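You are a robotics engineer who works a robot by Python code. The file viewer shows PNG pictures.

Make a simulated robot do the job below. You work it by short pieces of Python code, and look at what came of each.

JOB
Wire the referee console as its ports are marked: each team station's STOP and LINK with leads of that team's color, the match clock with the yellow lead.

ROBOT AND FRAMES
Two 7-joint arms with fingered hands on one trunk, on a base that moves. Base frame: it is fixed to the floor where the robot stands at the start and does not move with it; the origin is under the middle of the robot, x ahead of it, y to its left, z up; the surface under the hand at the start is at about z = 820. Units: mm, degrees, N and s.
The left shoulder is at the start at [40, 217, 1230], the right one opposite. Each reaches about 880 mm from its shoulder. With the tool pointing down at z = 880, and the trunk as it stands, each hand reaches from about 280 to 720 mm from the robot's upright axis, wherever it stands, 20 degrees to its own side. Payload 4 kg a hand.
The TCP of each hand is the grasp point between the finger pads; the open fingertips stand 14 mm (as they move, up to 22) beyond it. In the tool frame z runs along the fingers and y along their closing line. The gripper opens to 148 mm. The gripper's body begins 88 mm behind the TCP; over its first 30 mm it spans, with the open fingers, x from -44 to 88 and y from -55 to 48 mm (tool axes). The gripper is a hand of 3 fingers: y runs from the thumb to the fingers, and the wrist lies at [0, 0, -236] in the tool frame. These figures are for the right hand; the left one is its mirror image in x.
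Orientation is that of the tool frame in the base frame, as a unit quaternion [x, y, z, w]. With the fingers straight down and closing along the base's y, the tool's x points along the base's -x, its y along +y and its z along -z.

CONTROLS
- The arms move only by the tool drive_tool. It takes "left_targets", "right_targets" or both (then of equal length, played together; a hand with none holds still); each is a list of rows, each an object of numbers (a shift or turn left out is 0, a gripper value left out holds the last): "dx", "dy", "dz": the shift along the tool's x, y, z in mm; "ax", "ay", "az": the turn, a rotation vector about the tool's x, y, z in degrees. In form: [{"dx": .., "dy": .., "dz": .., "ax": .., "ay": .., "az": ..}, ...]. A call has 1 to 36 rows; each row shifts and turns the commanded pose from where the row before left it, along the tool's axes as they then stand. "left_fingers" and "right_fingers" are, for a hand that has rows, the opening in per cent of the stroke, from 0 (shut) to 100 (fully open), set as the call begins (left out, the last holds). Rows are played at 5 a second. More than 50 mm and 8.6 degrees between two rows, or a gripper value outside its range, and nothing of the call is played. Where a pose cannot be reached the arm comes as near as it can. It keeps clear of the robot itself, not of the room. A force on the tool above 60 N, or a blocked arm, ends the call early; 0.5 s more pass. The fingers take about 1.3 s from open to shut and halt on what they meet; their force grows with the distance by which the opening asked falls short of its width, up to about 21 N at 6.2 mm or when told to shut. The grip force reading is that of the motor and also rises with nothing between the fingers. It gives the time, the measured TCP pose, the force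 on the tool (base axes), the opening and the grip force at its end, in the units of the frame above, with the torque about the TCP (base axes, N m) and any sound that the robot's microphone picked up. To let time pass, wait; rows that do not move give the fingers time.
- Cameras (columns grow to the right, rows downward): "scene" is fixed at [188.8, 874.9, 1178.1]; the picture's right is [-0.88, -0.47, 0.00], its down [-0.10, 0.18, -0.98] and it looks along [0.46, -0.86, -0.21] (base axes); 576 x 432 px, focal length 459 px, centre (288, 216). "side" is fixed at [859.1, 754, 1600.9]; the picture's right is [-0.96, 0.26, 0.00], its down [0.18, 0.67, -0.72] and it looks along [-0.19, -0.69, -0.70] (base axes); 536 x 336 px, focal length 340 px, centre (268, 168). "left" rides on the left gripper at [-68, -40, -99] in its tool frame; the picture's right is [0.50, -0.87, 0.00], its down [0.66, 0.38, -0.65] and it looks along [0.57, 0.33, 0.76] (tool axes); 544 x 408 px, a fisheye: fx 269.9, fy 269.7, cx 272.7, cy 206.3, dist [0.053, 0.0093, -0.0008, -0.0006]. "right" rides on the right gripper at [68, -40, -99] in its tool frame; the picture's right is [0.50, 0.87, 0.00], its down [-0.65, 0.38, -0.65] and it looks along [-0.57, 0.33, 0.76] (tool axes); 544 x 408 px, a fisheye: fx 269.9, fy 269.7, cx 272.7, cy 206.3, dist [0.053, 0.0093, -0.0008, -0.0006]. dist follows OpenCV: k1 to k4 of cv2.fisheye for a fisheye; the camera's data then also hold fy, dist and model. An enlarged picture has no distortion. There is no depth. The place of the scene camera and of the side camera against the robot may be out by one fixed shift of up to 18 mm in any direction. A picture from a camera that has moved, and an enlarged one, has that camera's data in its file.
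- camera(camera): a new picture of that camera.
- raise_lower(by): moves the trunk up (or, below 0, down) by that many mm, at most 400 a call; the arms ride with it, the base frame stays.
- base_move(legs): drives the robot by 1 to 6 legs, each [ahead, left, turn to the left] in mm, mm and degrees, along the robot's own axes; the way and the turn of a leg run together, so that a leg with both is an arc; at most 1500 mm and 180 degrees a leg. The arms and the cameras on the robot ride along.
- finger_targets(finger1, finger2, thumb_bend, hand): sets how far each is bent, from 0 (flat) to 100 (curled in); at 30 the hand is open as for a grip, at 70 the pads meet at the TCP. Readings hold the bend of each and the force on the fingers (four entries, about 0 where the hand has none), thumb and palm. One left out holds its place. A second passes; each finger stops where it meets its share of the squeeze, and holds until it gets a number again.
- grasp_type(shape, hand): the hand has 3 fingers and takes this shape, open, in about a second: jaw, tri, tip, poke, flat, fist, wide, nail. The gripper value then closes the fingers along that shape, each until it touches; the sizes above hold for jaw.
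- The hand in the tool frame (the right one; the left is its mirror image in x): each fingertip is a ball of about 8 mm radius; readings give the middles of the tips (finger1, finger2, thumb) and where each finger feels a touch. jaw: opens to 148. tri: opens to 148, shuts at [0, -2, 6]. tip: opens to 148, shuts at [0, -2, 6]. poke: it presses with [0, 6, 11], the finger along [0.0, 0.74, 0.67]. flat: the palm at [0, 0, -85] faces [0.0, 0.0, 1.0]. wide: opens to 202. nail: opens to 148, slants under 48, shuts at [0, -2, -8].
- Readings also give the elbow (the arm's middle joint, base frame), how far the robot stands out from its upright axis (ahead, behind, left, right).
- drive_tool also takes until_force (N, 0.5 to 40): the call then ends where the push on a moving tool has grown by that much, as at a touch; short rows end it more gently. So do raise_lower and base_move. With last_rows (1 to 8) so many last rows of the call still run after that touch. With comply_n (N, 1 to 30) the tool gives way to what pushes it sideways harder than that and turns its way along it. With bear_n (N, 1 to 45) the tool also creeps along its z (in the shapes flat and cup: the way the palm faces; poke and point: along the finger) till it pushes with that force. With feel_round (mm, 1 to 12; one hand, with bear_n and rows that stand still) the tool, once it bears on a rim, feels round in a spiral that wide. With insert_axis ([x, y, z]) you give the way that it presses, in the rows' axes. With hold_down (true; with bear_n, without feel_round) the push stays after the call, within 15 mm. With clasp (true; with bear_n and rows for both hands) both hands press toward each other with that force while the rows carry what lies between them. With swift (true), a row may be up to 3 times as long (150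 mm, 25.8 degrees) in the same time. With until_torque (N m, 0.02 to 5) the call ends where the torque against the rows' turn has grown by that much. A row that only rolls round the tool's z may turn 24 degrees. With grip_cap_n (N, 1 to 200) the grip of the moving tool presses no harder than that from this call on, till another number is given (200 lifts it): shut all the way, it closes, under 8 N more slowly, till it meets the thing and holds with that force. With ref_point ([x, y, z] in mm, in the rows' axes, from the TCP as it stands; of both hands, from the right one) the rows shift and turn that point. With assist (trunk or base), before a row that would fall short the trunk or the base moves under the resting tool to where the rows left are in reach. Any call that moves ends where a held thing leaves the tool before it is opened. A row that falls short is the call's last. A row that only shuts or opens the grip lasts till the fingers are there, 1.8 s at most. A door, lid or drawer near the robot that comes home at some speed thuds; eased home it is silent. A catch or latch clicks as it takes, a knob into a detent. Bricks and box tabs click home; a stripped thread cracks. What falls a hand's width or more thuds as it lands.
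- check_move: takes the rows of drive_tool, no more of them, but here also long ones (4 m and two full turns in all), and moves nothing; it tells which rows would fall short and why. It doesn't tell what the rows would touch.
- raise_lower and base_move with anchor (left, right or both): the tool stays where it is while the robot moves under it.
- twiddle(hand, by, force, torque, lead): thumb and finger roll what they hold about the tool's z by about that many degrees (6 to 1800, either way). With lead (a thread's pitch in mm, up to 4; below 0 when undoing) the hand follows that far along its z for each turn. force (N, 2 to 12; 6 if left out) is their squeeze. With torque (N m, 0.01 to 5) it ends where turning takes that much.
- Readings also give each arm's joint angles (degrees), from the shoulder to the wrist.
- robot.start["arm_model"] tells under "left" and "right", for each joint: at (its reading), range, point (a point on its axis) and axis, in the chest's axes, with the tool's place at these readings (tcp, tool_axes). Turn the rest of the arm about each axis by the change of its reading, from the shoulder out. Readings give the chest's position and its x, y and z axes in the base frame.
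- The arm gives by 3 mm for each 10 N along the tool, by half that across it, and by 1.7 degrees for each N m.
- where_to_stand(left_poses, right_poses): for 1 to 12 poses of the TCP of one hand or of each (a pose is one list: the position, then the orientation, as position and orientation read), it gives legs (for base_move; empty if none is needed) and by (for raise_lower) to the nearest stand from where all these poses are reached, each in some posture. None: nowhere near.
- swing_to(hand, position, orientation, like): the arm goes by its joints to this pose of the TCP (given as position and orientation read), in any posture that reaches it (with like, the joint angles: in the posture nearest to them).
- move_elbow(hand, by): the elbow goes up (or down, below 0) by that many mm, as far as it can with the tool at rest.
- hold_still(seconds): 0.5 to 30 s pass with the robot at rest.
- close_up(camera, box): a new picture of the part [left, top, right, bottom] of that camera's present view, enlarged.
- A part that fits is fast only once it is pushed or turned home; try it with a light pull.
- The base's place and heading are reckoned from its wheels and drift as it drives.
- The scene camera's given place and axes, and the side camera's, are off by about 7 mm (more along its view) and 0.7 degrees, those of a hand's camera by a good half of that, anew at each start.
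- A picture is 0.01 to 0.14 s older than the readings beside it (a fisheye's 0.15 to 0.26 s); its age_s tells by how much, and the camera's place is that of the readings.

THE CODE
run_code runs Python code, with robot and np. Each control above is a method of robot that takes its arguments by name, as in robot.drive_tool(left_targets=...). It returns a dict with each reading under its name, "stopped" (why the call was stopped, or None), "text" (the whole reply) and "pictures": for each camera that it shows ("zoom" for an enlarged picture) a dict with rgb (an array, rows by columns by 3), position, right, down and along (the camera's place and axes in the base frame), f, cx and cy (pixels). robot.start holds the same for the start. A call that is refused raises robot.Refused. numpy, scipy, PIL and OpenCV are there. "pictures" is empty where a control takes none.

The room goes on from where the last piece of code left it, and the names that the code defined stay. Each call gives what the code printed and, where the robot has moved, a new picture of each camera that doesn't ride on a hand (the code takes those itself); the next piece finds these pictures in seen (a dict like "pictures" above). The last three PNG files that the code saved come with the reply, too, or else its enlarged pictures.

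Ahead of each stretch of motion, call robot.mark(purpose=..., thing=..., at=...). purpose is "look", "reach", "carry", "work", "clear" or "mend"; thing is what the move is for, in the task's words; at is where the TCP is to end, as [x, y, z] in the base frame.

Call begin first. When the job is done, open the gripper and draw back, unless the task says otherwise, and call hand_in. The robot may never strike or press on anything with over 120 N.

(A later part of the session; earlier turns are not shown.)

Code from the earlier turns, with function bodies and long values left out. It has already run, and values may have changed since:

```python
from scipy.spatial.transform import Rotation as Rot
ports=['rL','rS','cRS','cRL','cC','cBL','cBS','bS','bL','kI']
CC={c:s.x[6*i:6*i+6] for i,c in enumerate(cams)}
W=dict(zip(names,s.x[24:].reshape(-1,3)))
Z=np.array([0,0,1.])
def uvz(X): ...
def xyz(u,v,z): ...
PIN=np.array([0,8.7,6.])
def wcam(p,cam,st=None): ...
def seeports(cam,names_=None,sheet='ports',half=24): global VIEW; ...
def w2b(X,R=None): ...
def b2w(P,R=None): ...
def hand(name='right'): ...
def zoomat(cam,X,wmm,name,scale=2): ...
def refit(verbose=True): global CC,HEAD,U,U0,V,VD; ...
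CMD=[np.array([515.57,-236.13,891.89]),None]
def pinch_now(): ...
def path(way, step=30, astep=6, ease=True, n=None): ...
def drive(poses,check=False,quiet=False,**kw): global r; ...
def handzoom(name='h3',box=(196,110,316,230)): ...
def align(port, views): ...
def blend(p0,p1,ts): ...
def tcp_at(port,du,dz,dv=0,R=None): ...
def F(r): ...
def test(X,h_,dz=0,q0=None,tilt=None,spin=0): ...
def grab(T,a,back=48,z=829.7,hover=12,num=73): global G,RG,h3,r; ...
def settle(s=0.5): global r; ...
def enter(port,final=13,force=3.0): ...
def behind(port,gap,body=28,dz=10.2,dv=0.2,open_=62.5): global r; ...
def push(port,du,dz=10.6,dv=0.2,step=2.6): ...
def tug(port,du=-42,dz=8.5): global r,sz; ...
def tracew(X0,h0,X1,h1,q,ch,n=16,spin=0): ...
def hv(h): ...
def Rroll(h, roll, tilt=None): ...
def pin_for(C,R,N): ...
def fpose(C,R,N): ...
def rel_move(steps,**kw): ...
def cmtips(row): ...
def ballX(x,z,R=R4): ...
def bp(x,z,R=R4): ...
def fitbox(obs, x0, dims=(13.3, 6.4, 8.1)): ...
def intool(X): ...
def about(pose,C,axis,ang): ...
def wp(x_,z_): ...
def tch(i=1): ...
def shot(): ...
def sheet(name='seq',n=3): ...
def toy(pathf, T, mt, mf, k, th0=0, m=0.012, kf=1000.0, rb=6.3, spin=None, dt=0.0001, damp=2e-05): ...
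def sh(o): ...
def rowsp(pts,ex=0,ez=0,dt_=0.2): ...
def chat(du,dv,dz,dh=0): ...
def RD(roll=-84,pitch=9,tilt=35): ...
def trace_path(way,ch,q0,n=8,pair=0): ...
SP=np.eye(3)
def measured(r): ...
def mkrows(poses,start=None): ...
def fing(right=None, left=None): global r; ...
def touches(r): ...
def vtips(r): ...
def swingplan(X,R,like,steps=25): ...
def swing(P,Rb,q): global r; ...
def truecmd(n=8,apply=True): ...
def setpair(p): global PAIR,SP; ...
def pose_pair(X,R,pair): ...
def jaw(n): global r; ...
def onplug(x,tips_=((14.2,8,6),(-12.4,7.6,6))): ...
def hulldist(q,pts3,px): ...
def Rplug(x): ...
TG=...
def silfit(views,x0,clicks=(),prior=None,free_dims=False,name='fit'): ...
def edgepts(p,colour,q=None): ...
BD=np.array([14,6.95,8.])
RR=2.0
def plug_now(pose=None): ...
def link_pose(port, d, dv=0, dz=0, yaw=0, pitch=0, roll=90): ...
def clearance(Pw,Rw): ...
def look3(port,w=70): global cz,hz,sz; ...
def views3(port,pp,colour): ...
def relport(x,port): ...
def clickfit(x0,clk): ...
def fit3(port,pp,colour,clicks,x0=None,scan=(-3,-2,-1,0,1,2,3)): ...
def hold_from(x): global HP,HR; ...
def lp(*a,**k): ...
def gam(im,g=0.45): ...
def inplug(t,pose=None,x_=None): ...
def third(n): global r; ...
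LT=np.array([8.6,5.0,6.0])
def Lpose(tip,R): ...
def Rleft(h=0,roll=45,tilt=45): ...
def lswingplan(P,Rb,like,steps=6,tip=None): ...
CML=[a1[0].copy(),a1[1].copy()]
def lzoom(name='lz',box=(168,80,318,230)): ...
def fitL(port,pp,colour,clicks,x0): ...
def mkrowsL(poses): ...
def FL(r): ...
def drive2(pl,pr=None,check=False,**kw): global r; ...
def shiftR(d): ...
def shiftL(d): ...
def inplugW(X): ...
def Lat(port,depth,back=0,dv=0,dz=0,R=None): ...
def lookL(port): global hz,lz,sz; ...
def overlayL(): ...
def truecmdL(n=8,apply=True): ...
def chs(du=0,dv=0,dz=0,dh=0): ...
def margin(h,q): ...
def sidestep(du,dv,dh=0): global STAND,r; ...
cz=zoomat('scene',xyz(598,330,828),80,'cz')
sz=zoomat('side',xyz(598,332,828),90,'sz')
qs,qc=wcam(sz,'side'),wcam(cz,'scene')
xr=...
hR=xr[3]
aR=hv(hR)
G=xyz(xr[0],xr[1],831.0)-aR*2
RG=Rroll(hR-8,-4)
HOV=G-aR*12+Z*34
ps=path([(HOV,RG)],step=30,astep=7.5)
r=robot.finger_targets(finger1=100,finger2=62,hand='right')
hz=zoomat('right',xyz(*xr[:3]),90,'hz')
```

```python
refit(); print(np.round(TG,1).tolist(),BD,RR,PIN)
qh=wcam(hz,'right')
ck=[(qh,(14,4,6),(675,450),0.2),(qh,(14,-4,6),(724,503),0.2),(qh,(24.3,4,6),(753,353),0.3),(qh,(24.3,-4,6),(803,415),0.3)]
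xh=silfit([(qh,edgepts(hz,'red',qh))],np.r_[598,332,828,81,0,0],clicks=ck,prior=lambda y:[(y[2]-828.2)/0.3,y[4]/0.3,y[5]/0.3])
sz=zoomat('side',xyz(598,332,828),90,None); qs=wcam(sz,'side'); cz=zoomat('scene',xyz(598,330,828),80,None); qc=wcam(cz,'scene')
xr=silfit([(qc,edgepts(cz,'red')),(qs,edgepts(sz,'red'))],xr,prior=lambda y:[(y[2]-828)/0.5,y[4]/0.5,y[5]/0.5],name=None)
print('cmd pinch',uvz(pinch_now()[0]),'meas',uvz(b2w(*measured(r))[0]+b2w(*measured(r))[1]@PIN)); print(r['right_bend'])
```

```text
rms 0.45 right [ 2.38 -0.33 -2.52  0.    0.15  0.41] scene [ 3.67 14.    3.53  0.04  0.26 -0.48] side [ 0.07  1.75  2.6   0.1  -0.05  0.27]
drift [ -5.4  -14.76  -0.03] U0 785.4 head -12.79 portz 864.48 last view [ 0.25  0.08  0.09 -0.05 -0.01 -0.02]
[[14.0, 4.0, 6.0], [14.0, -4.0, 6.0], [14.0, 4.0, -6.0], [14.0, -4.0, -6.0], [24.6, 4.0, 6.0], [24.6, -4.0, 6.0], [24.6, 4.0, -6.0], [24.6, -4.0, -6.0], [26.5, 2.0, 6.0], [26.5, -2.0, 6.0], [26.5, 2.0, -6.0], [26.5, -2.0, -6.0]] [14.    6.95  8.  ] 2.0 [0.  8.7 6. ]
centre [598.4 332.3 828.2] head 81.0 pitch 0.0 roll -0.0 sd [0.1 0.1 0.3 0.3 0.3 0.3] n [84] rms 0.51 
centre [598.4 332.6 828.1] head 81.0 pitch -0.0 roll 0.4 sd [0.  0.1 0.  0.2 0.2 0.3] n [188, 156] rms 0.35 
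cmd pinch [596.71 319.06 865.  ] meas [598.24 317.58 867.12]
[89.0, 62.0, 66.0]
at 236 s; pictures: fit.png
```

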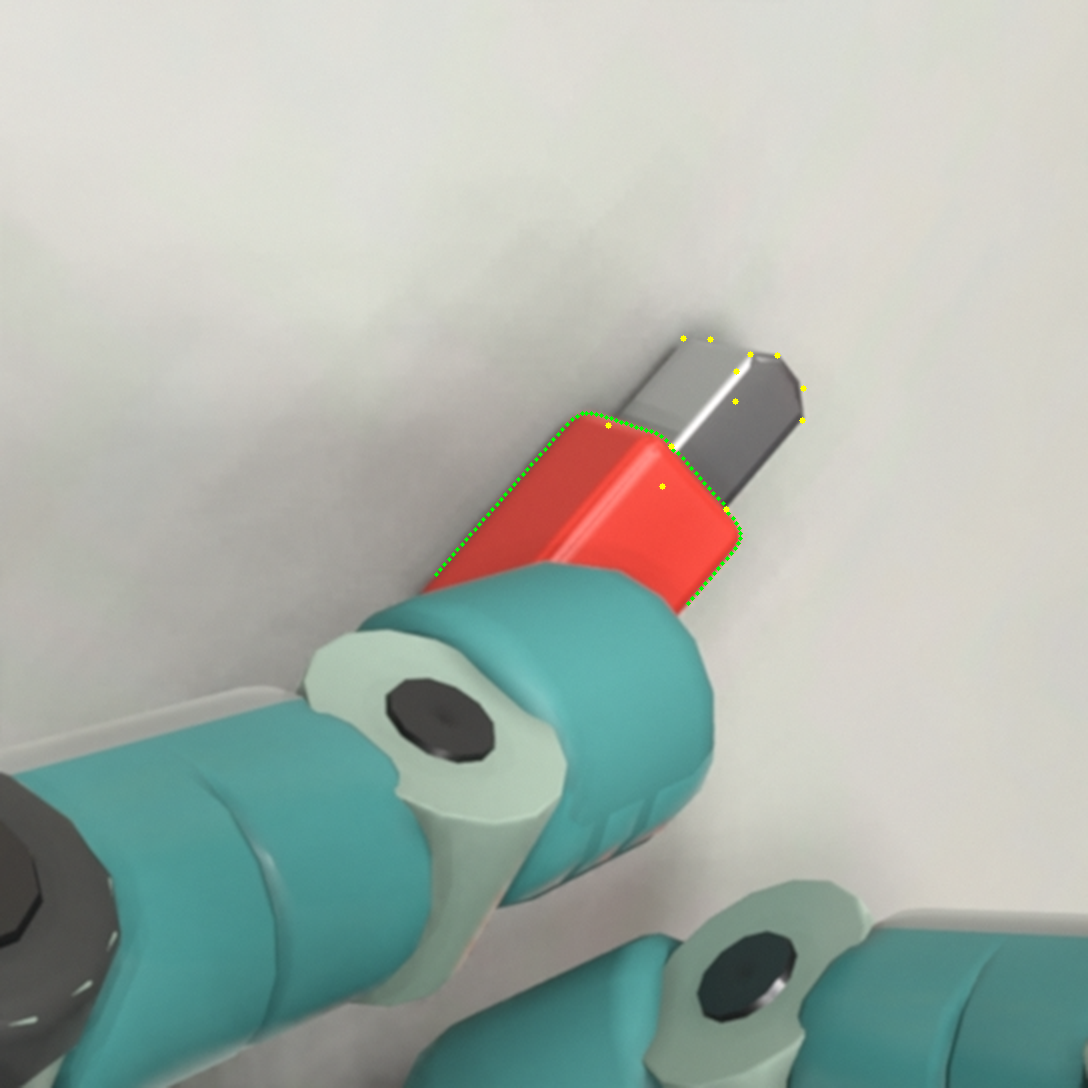

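```python
truecmd()
hR=81.0; aR=hv(hR); nL=np.cross(Z,aR); G=xyz(598.4,332.4,830.8)-aR*2.0+nL*4.3; RG=Rroll(hR-8,-4)
def descend(G,RG,hover=11):
    Xp,Rw=pinch_now(); h=Xp[2]-G[2]
    ps=path([(G+Z*min(hover,h*0.5),RG),(G,RG)],step=max(4,h/5))
    ps=[p for p in ps if (b2w(*p)[0]+RG@PIN)[2]>G[2]+4]+[w2b(G+Z*k-RG@PIN,RG) for k in (2.5,0.8,0,0)]
    drive(ps); touches(r); print(vtips(r).tolist())
descend(G,RG)
hz=handzoom('hz',(190,110,340,260)); cz=zoomat('scene',xyz(598,330,834),90,'cz')
```

```text
true cmd - CMD [ 0.73 -0.8  -0.09] sd 0.27
t 238.9 stop None P [658.1 209.4 841.1] uvz [595.4  349.92 841.1 ] F [-0.1, 0.1, -0.1] T [-0.01, 0.03, -0.01] q [  43.   60.  -64.  109. -124.   55. -153.] base [170.1, 440.2, 0.8]
   bend [100.0, 62.0, 35.0] ff [0.0, 0.0, 0.0, 0.0, 0.0, 0.0] tips [[-17.6, -11.0, -45.5], [-19.8, 11.7, 6.2], [-0.2, -15.0, 5.5]] grip 0.1
   > right joints allow a turn about the tool's z of: [360.0, -20.0]
   pinch uvz [594.05 331.22 831.58] meas-cmd [0.21 0.11 0.77] rot [-0.19  0.03  0.38]
[[-0.7, 20.7, -45.5], [20.0, 11.3, 6.2], [-12.9, 7.7, 5.5]]
at 239 s; pictures: scene, side, hz.png, cz.png
```

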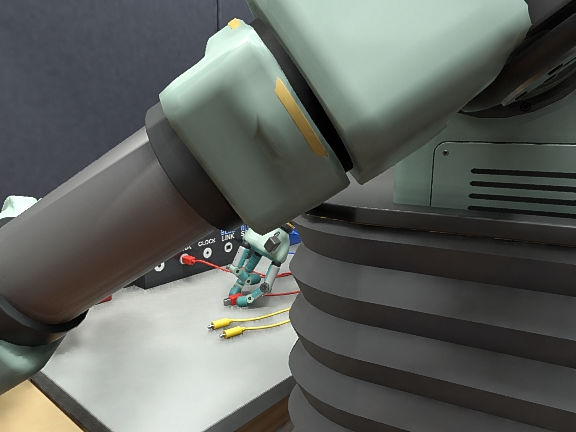

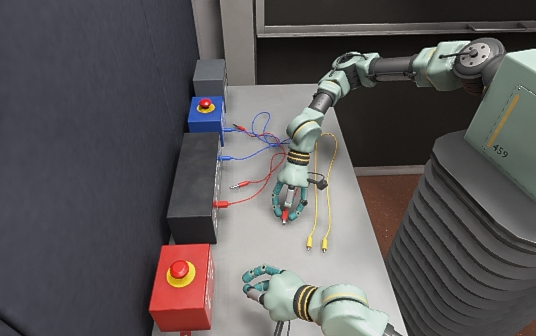

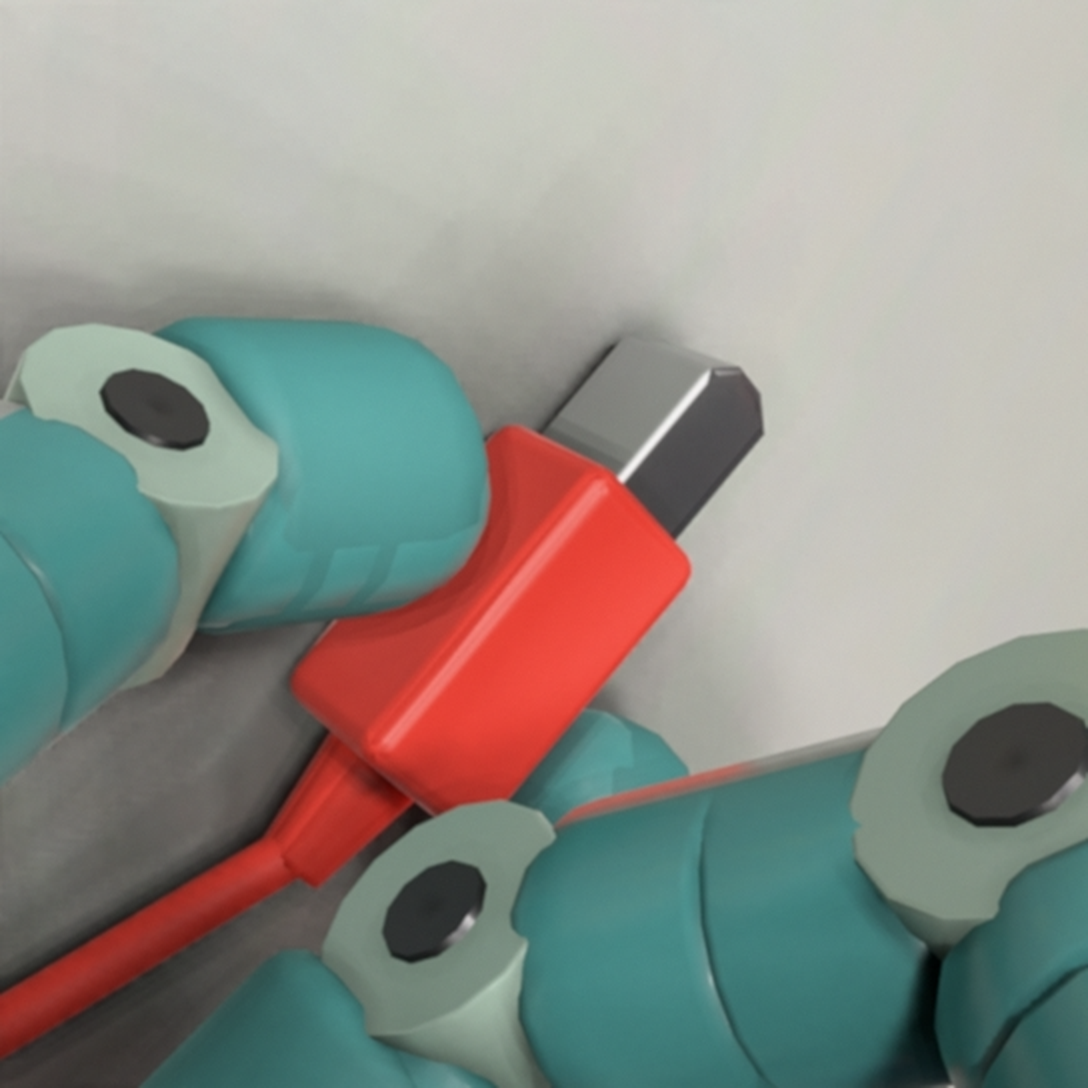

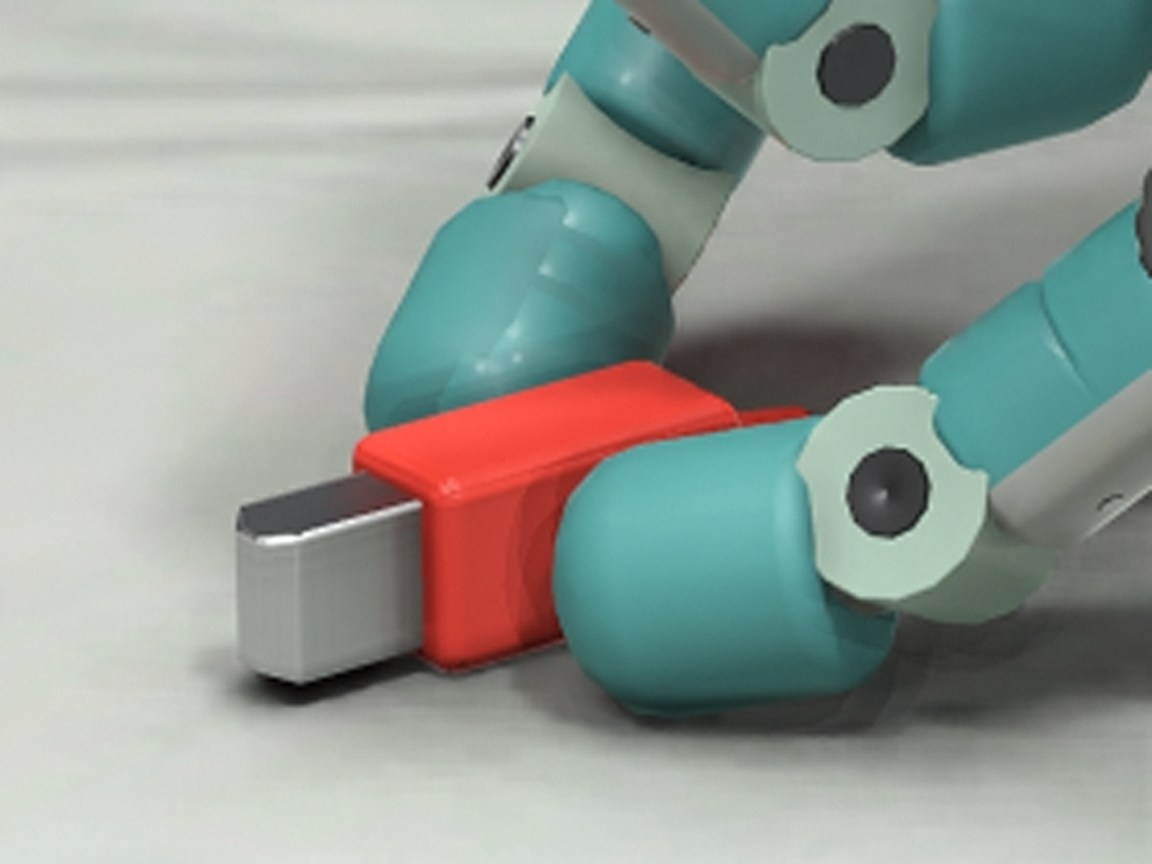

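```python
jaw(73)
hz=handzoom('hz',(190,110,340,260)); cz=zoomat('scene',xyz(598,330,834),90,'cz'); sz=zoomat('side',xyz(598,332,830),90,'sz')
qh,qs,qc=wcam(hz,'right'),wcam(sz,'side'),wcam(cz,'scene')
x=silfit([(qs,edgepts(sz,'red')),(qc,edgepts(cz,'red'))],np.r_[596,332,828.1,86,0,0],prior=lambda y:[(y[2]-828.2)/0.5])
xh=silfit([(qh,edgepts(hz,'red',qh))],x,prior=lambda y:[(y[2]-x[2])/0.3],name='fit2')
```

```text
t 240.3 bend [100.0, 67.0, 35.0] ff [0.1, 3.4, 0.1, 0.1, 3.2, 0.1] tips [[11.1, 5.7, 6.1], [-14.3, 8.7, 6.2]]
   touch f2 x 6.0 down 8.5 fwd -2.4
   touch th x -9.0 down 9.2 fwd -2.7
centre [595.1 334.4 828.7] head 85.8 pitch -0.3 roll -2.3 sd [0.1 0.1 0.  0.3 0.3 0.9] n [44, 93] rms 0.66 
centre [592.  335.9 832.8] head 85.4 pitch -1.3 roll -15.5 sd [0.3 0.1 0.5 0.7 0.8 1. ] n [106] rms 1.35
at 240 s; pictures: scene, side, sz.png, fit.png, fit2.png
```

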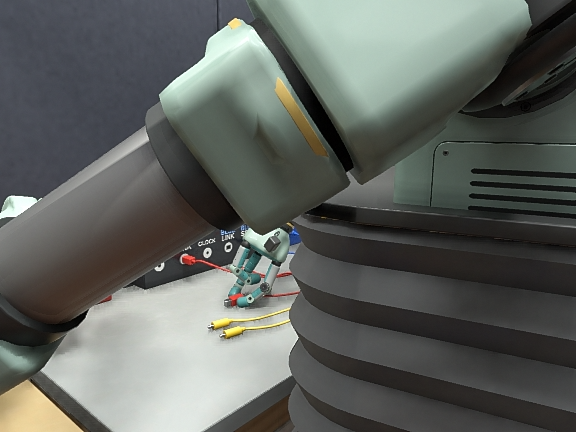

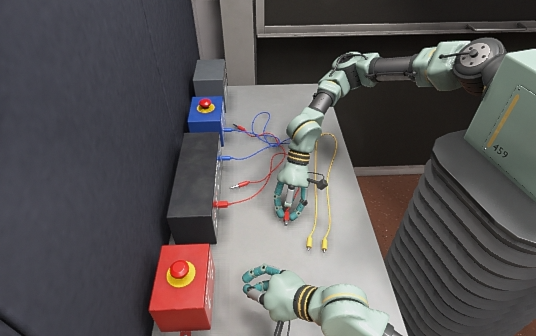

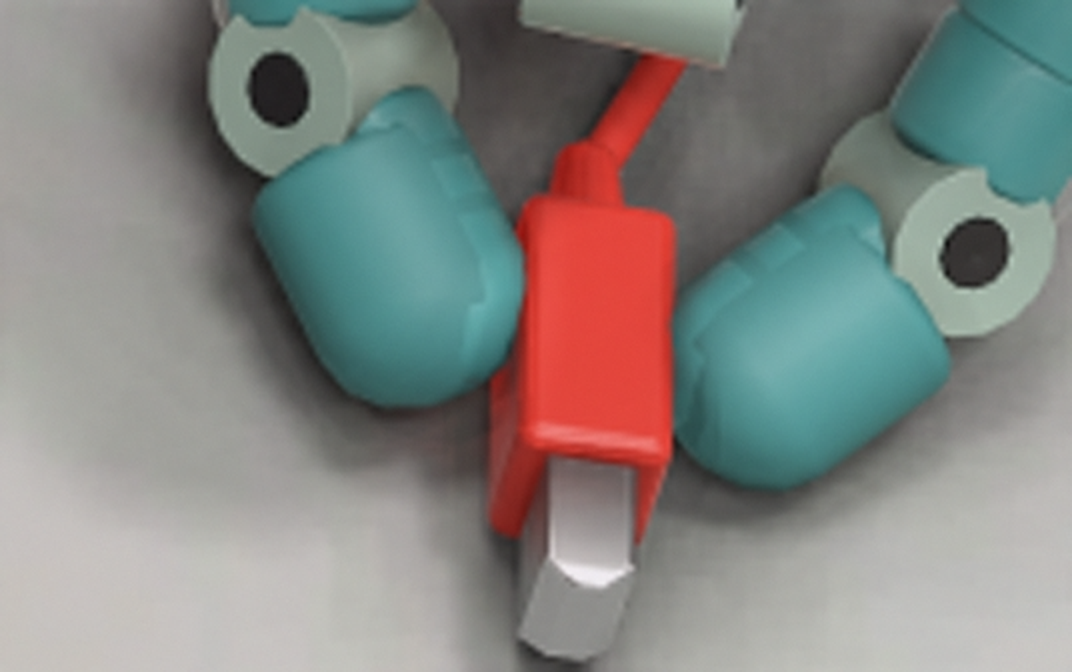

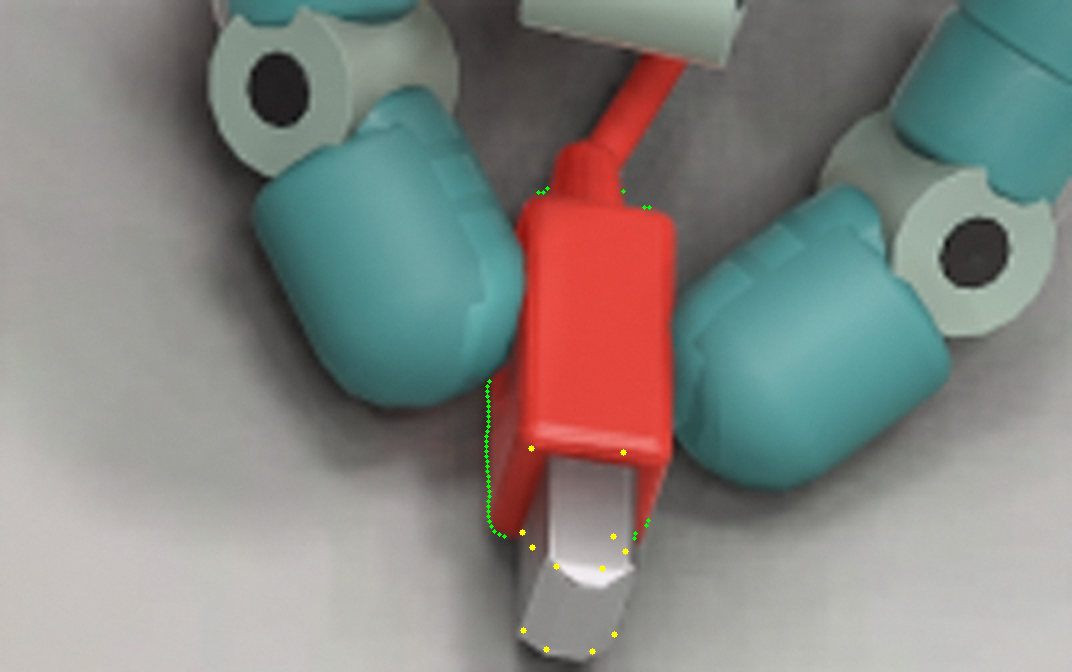

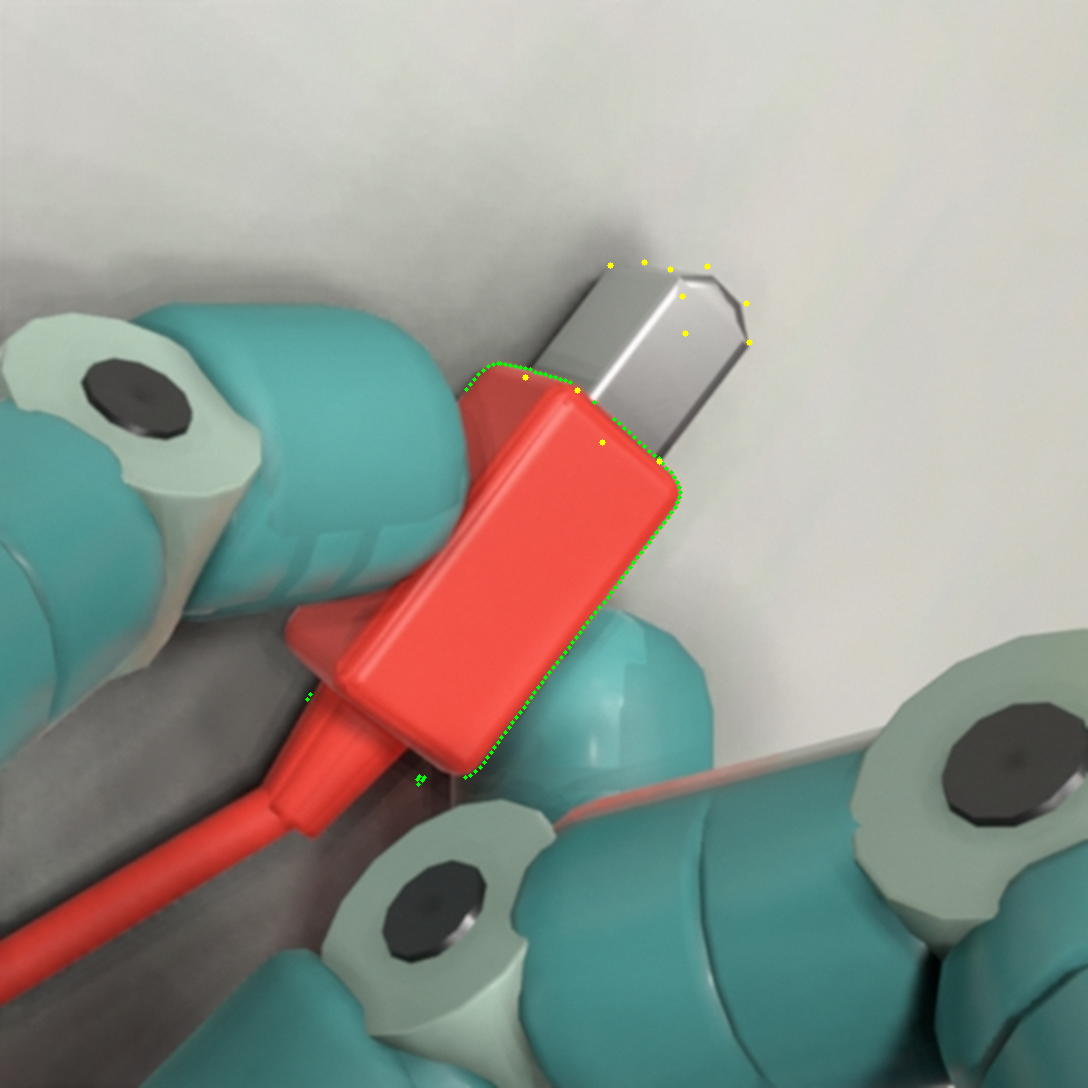

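```python
ck=[(qs,(24.6,4,6),(632,568),0.2),(qs,(24.6,-4,6),(550,560),0.2),(qs,(24.6,-4,-6),(519,635),0.25),(qs,(14,-4,6),(549,457),0.3),(qs,(14,4,6),(630,464),0.3)]
x=silfit([(qs,edgepts(sz,'red')),(qc,edgepts(cz,'red'))],np.r_[594.5,334.4,829.5,86,0,-14],clicks=ck)
ckh=[(qh,(24.6,4,6),(682,279),0.2),(qh,(24.6,-4,6),(749,345),0.2),(qh,(14,4,6),(592,398),0.2),(qh,(14,-4,6),(661,456),0.2),(qh,(-23,0,0),(290,815),0.3)]
xh=silfit([(qh,edgepts(hz,'red',qh))],x,clicks=ckh,prior=lambda y:[(y[2]-x[2])/0.2],name='fit2')
hold_from(x); print([inplug(t).round(1).tolist() for t in vtips(r)])
for roll in (90,):
    Pw,Rw=link_pose('rL',3,roll=roll); print(clearance(Pw,Rw),'cam',uvz(Pw+Rw@SP.T@np.array([68,-40,-99])))
```

```text
centre [594.3 335.8 829.1] head 84.1 pitch 0.2 roll -10.5 sd [0.  0.1 0.  0.2 0.2 0.4] n [123, 115] rms 0.56 
centre [594.5 336.4 829.3] head 84.5 pitch -0.1 roll -11.0 sd [0.2 0.1 0.3 0.6 0.7 0.9] n [118] rms 0.48 
   plug in hand: x -1.1 down 1.6 fwd 4.6 ypr [11.1 -0.6 -6.5]
[[-42.8, 10.6, 36.8], [-4.3, -11.3, 4.1], [-1.8, 13.9, 0.5]]
{'PIP': 0.5, 'DIP': 12.2, 'MCP': 5.7, 'palm': -3.0, 'wrist': -8.7} cam [750.81 468.46 922.17]
at 240 s; pictures: fit.png, fit2.png
```

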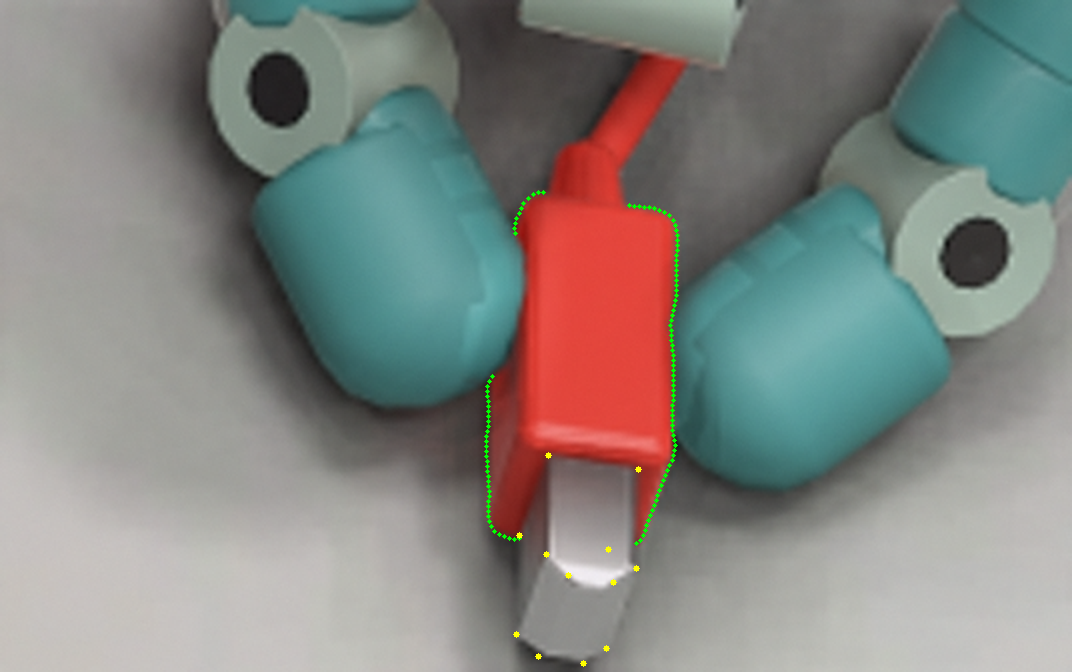

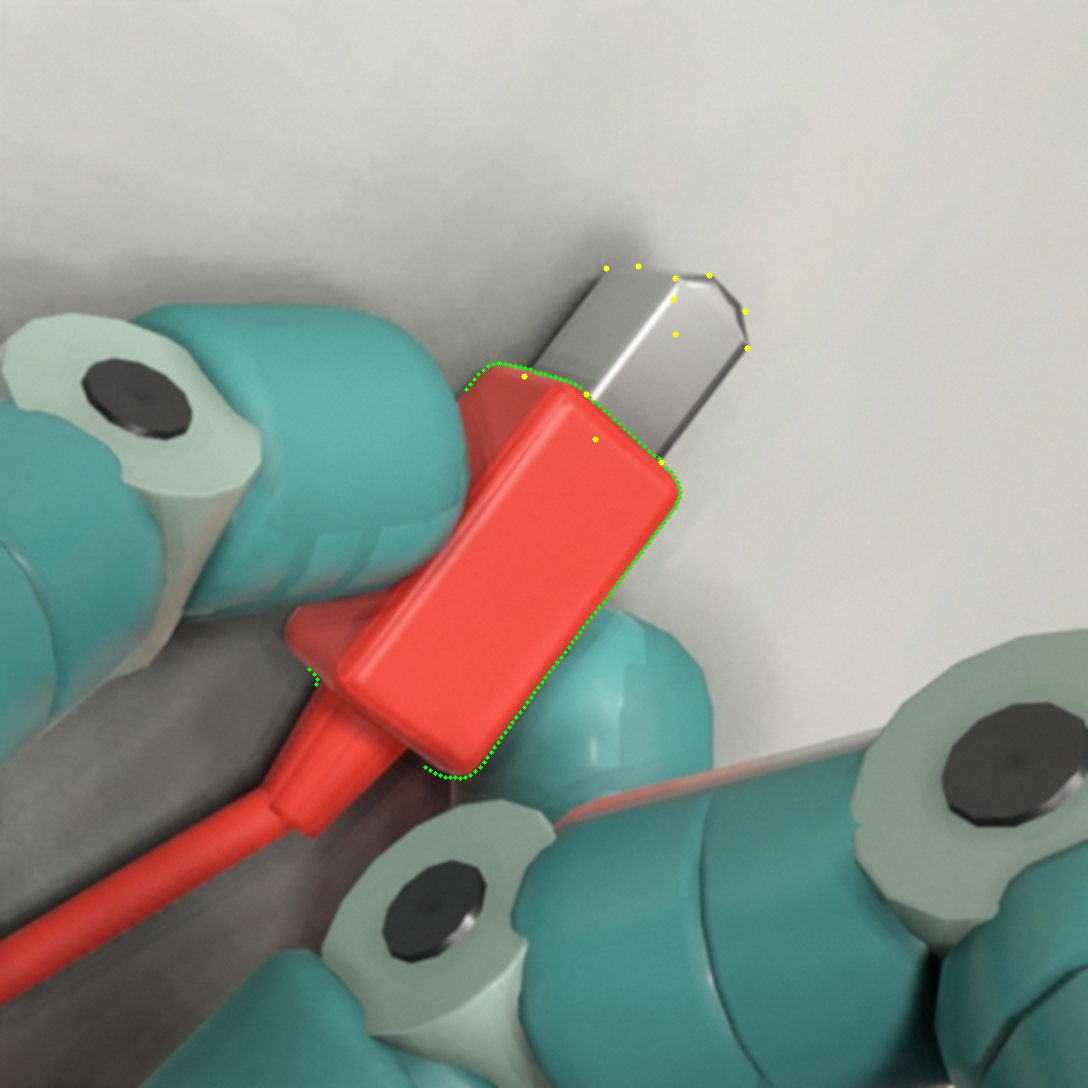

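```python
robot.mark(purpose='mend',thing='pinch on the red LINK plug',at=list(map(float,CMD[0])))
jaw(64.3)
hz=handzoom('hz',(190,110,340,260)); cz=zoomat('scene',xyz(598,330,834),90,'cz'); sz=zoomat('side',xyz(598,332,830),90,'sz')
qh,qs,qc=wcam(hz,'right'),wcam(sz,'side'),wcam(cz,'scene')
x=silfit([(qs,edgepts(sz,'red')),(qc,edgepts(cz,'red'))],np.r_[595.5,335.7,828.2,83,0,-1],prior=lambda y:[(y[2]-828.2)/0.5])
hold_from(x); print([inplug(t).round(1).tolist() for t in vtips(r)])
```

```text
t 241.3 bend [100.0, 64.0, 34.0] ff [0.0, 0.1, 0.1, 0.1, 0.0, 0.0] tips [[17.2, 10.0, 6.6], [-14.3, 8.7, 6.2]]
centre [595.6 334.4 827.9] head 80.1 pitch -1.5 roll -5.4 sd [0.  0.1 0.  0.2 0.3 0.3] n [139, 116] rms 0.57 
   plug in hand: x 0.5 down 2.9 fwd 3.7 ypr [ 7.  -2.  -1.5]
[[-41.2, 9.1, 39.1], [-6.3, -15.9, 3.0], [-1.6, 15.3, 1.8]]
at 241 s; pictures: scene, side, cz.png, sz.png, fit.png
```

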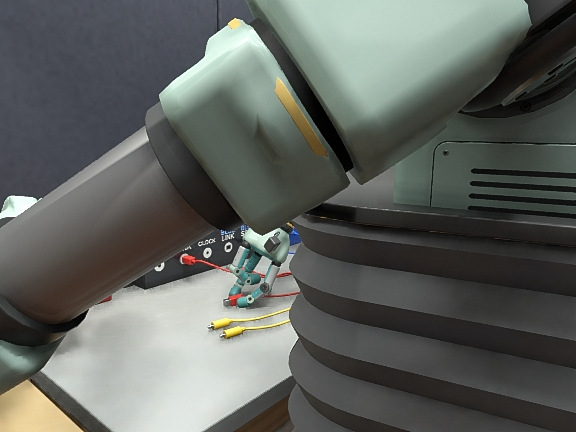

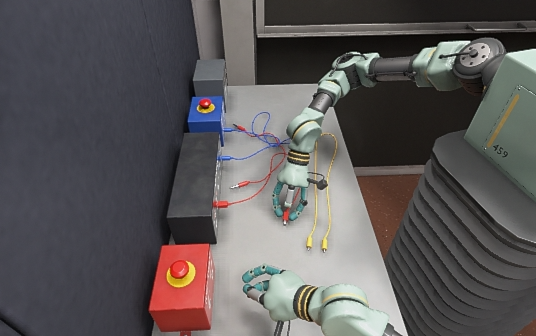

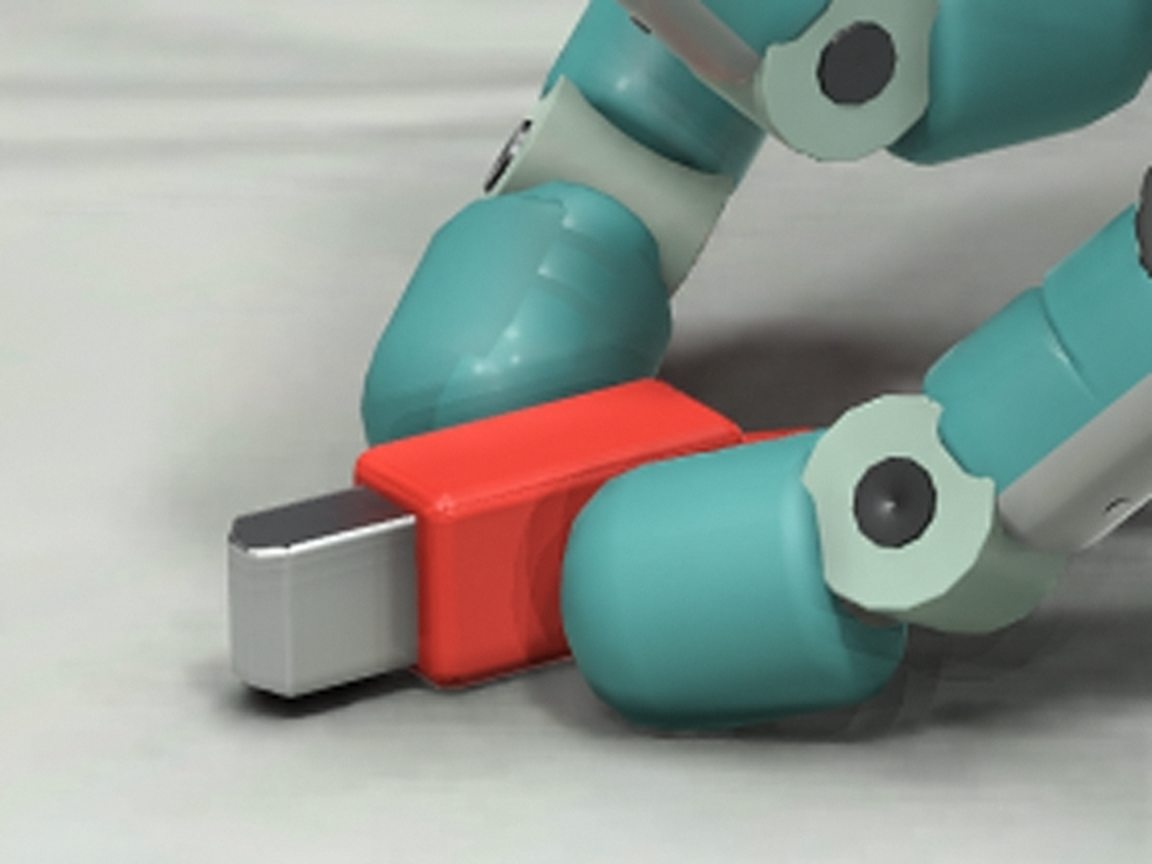

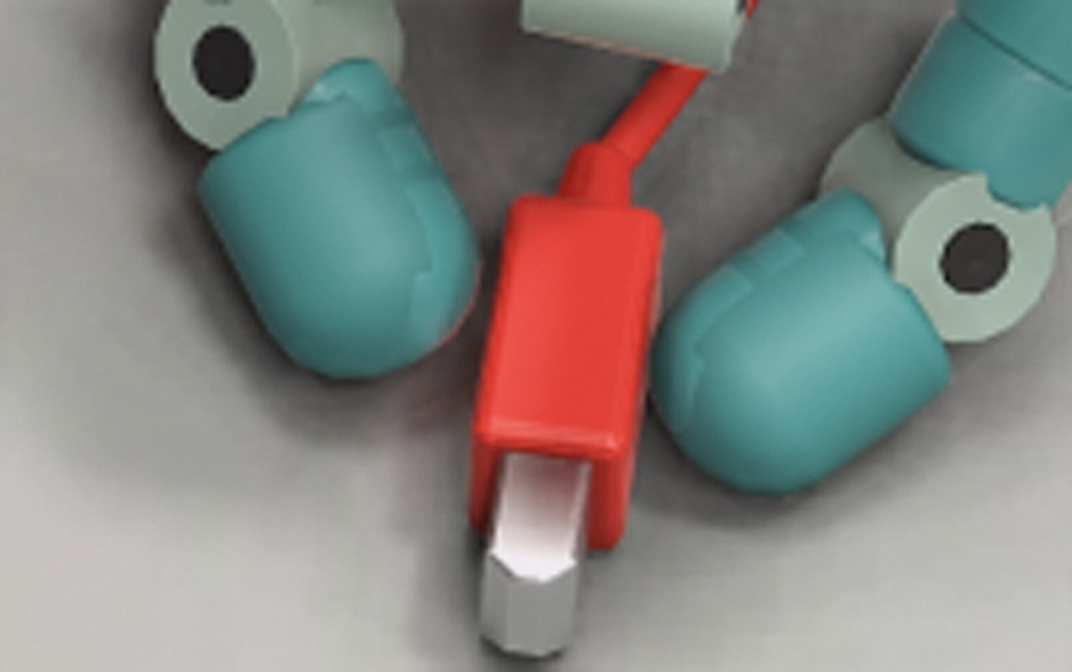

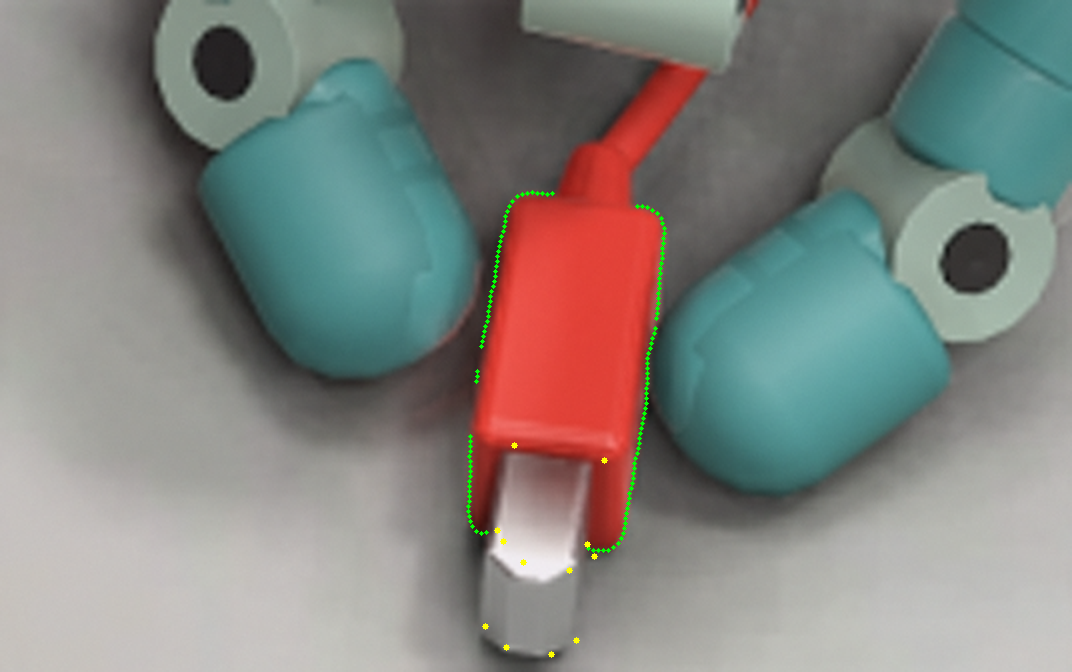

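```python
Pw,Rw=b2w(*CMD); piv=Pw+Rw@np.array([-14.3,8.7,6.2]); aR=hv(79.7); nL=np.cross(Z,aR)
Q=Rot.from_euler('z',-6.3,degrees=True).as_matrix(); tg=w2b(piv+Q@(Pw-piv)+aR*1.5-nL*1.0,Q@Rw)
drive(blend(CMD,tg,[.3,.75,1,1])); touches(r)
jaw(73)
hz=handzoom('hz',(190,110,340,260)); cz=zoomat('scene',xyz(598,330,834),90,'cz'); sz=zoomat('side',xyz(598,332,830),90,'sz')
```

```text
t 242.3 stop None P [659.7 208.9 840.9] uvz [597.07 349.78 840.9 ] F [-0.2, 1.3, 0.1] T [0.0, 0.01, 0.01] q [  41.   60.  -63.  111. -131.   55. -142.] base [170.1, 440.2, 0.8]
   bend [100.0, 64.0, 34.0] ff [0.0, 0.0, 0.0, 0.0, 0.1, 0.1] tips [[-17.6, -11.0, -45.5], [-17.3, 9.9, 6.6], [-0.4, -16.7, 6.2]] grip 0.2
   > right joints allow a turn about the tool's z of: [360.0, -100.0]
   pinch uvz [594.63 330.63 830.08] meas-cmd [ 0.02 -0.31 -0.71] rot [0.1  0.13 0.37]
   t 243.7 bend [100.0, 68.0, 35.0] ff [0.1, 3.8, 0.0, 0.1, 5.4, 0.1] tips [[11.0, 5.2, 5.7], [-15.6, 8.9, 7.3]]
   touch f2 x 5.0 down 8.0 fwd -1.5
   touch th x -11.4 down 13.0 fwd -1.5
at 244 s; pictures: scene, side, hz.png, cz.png, sz.png
```

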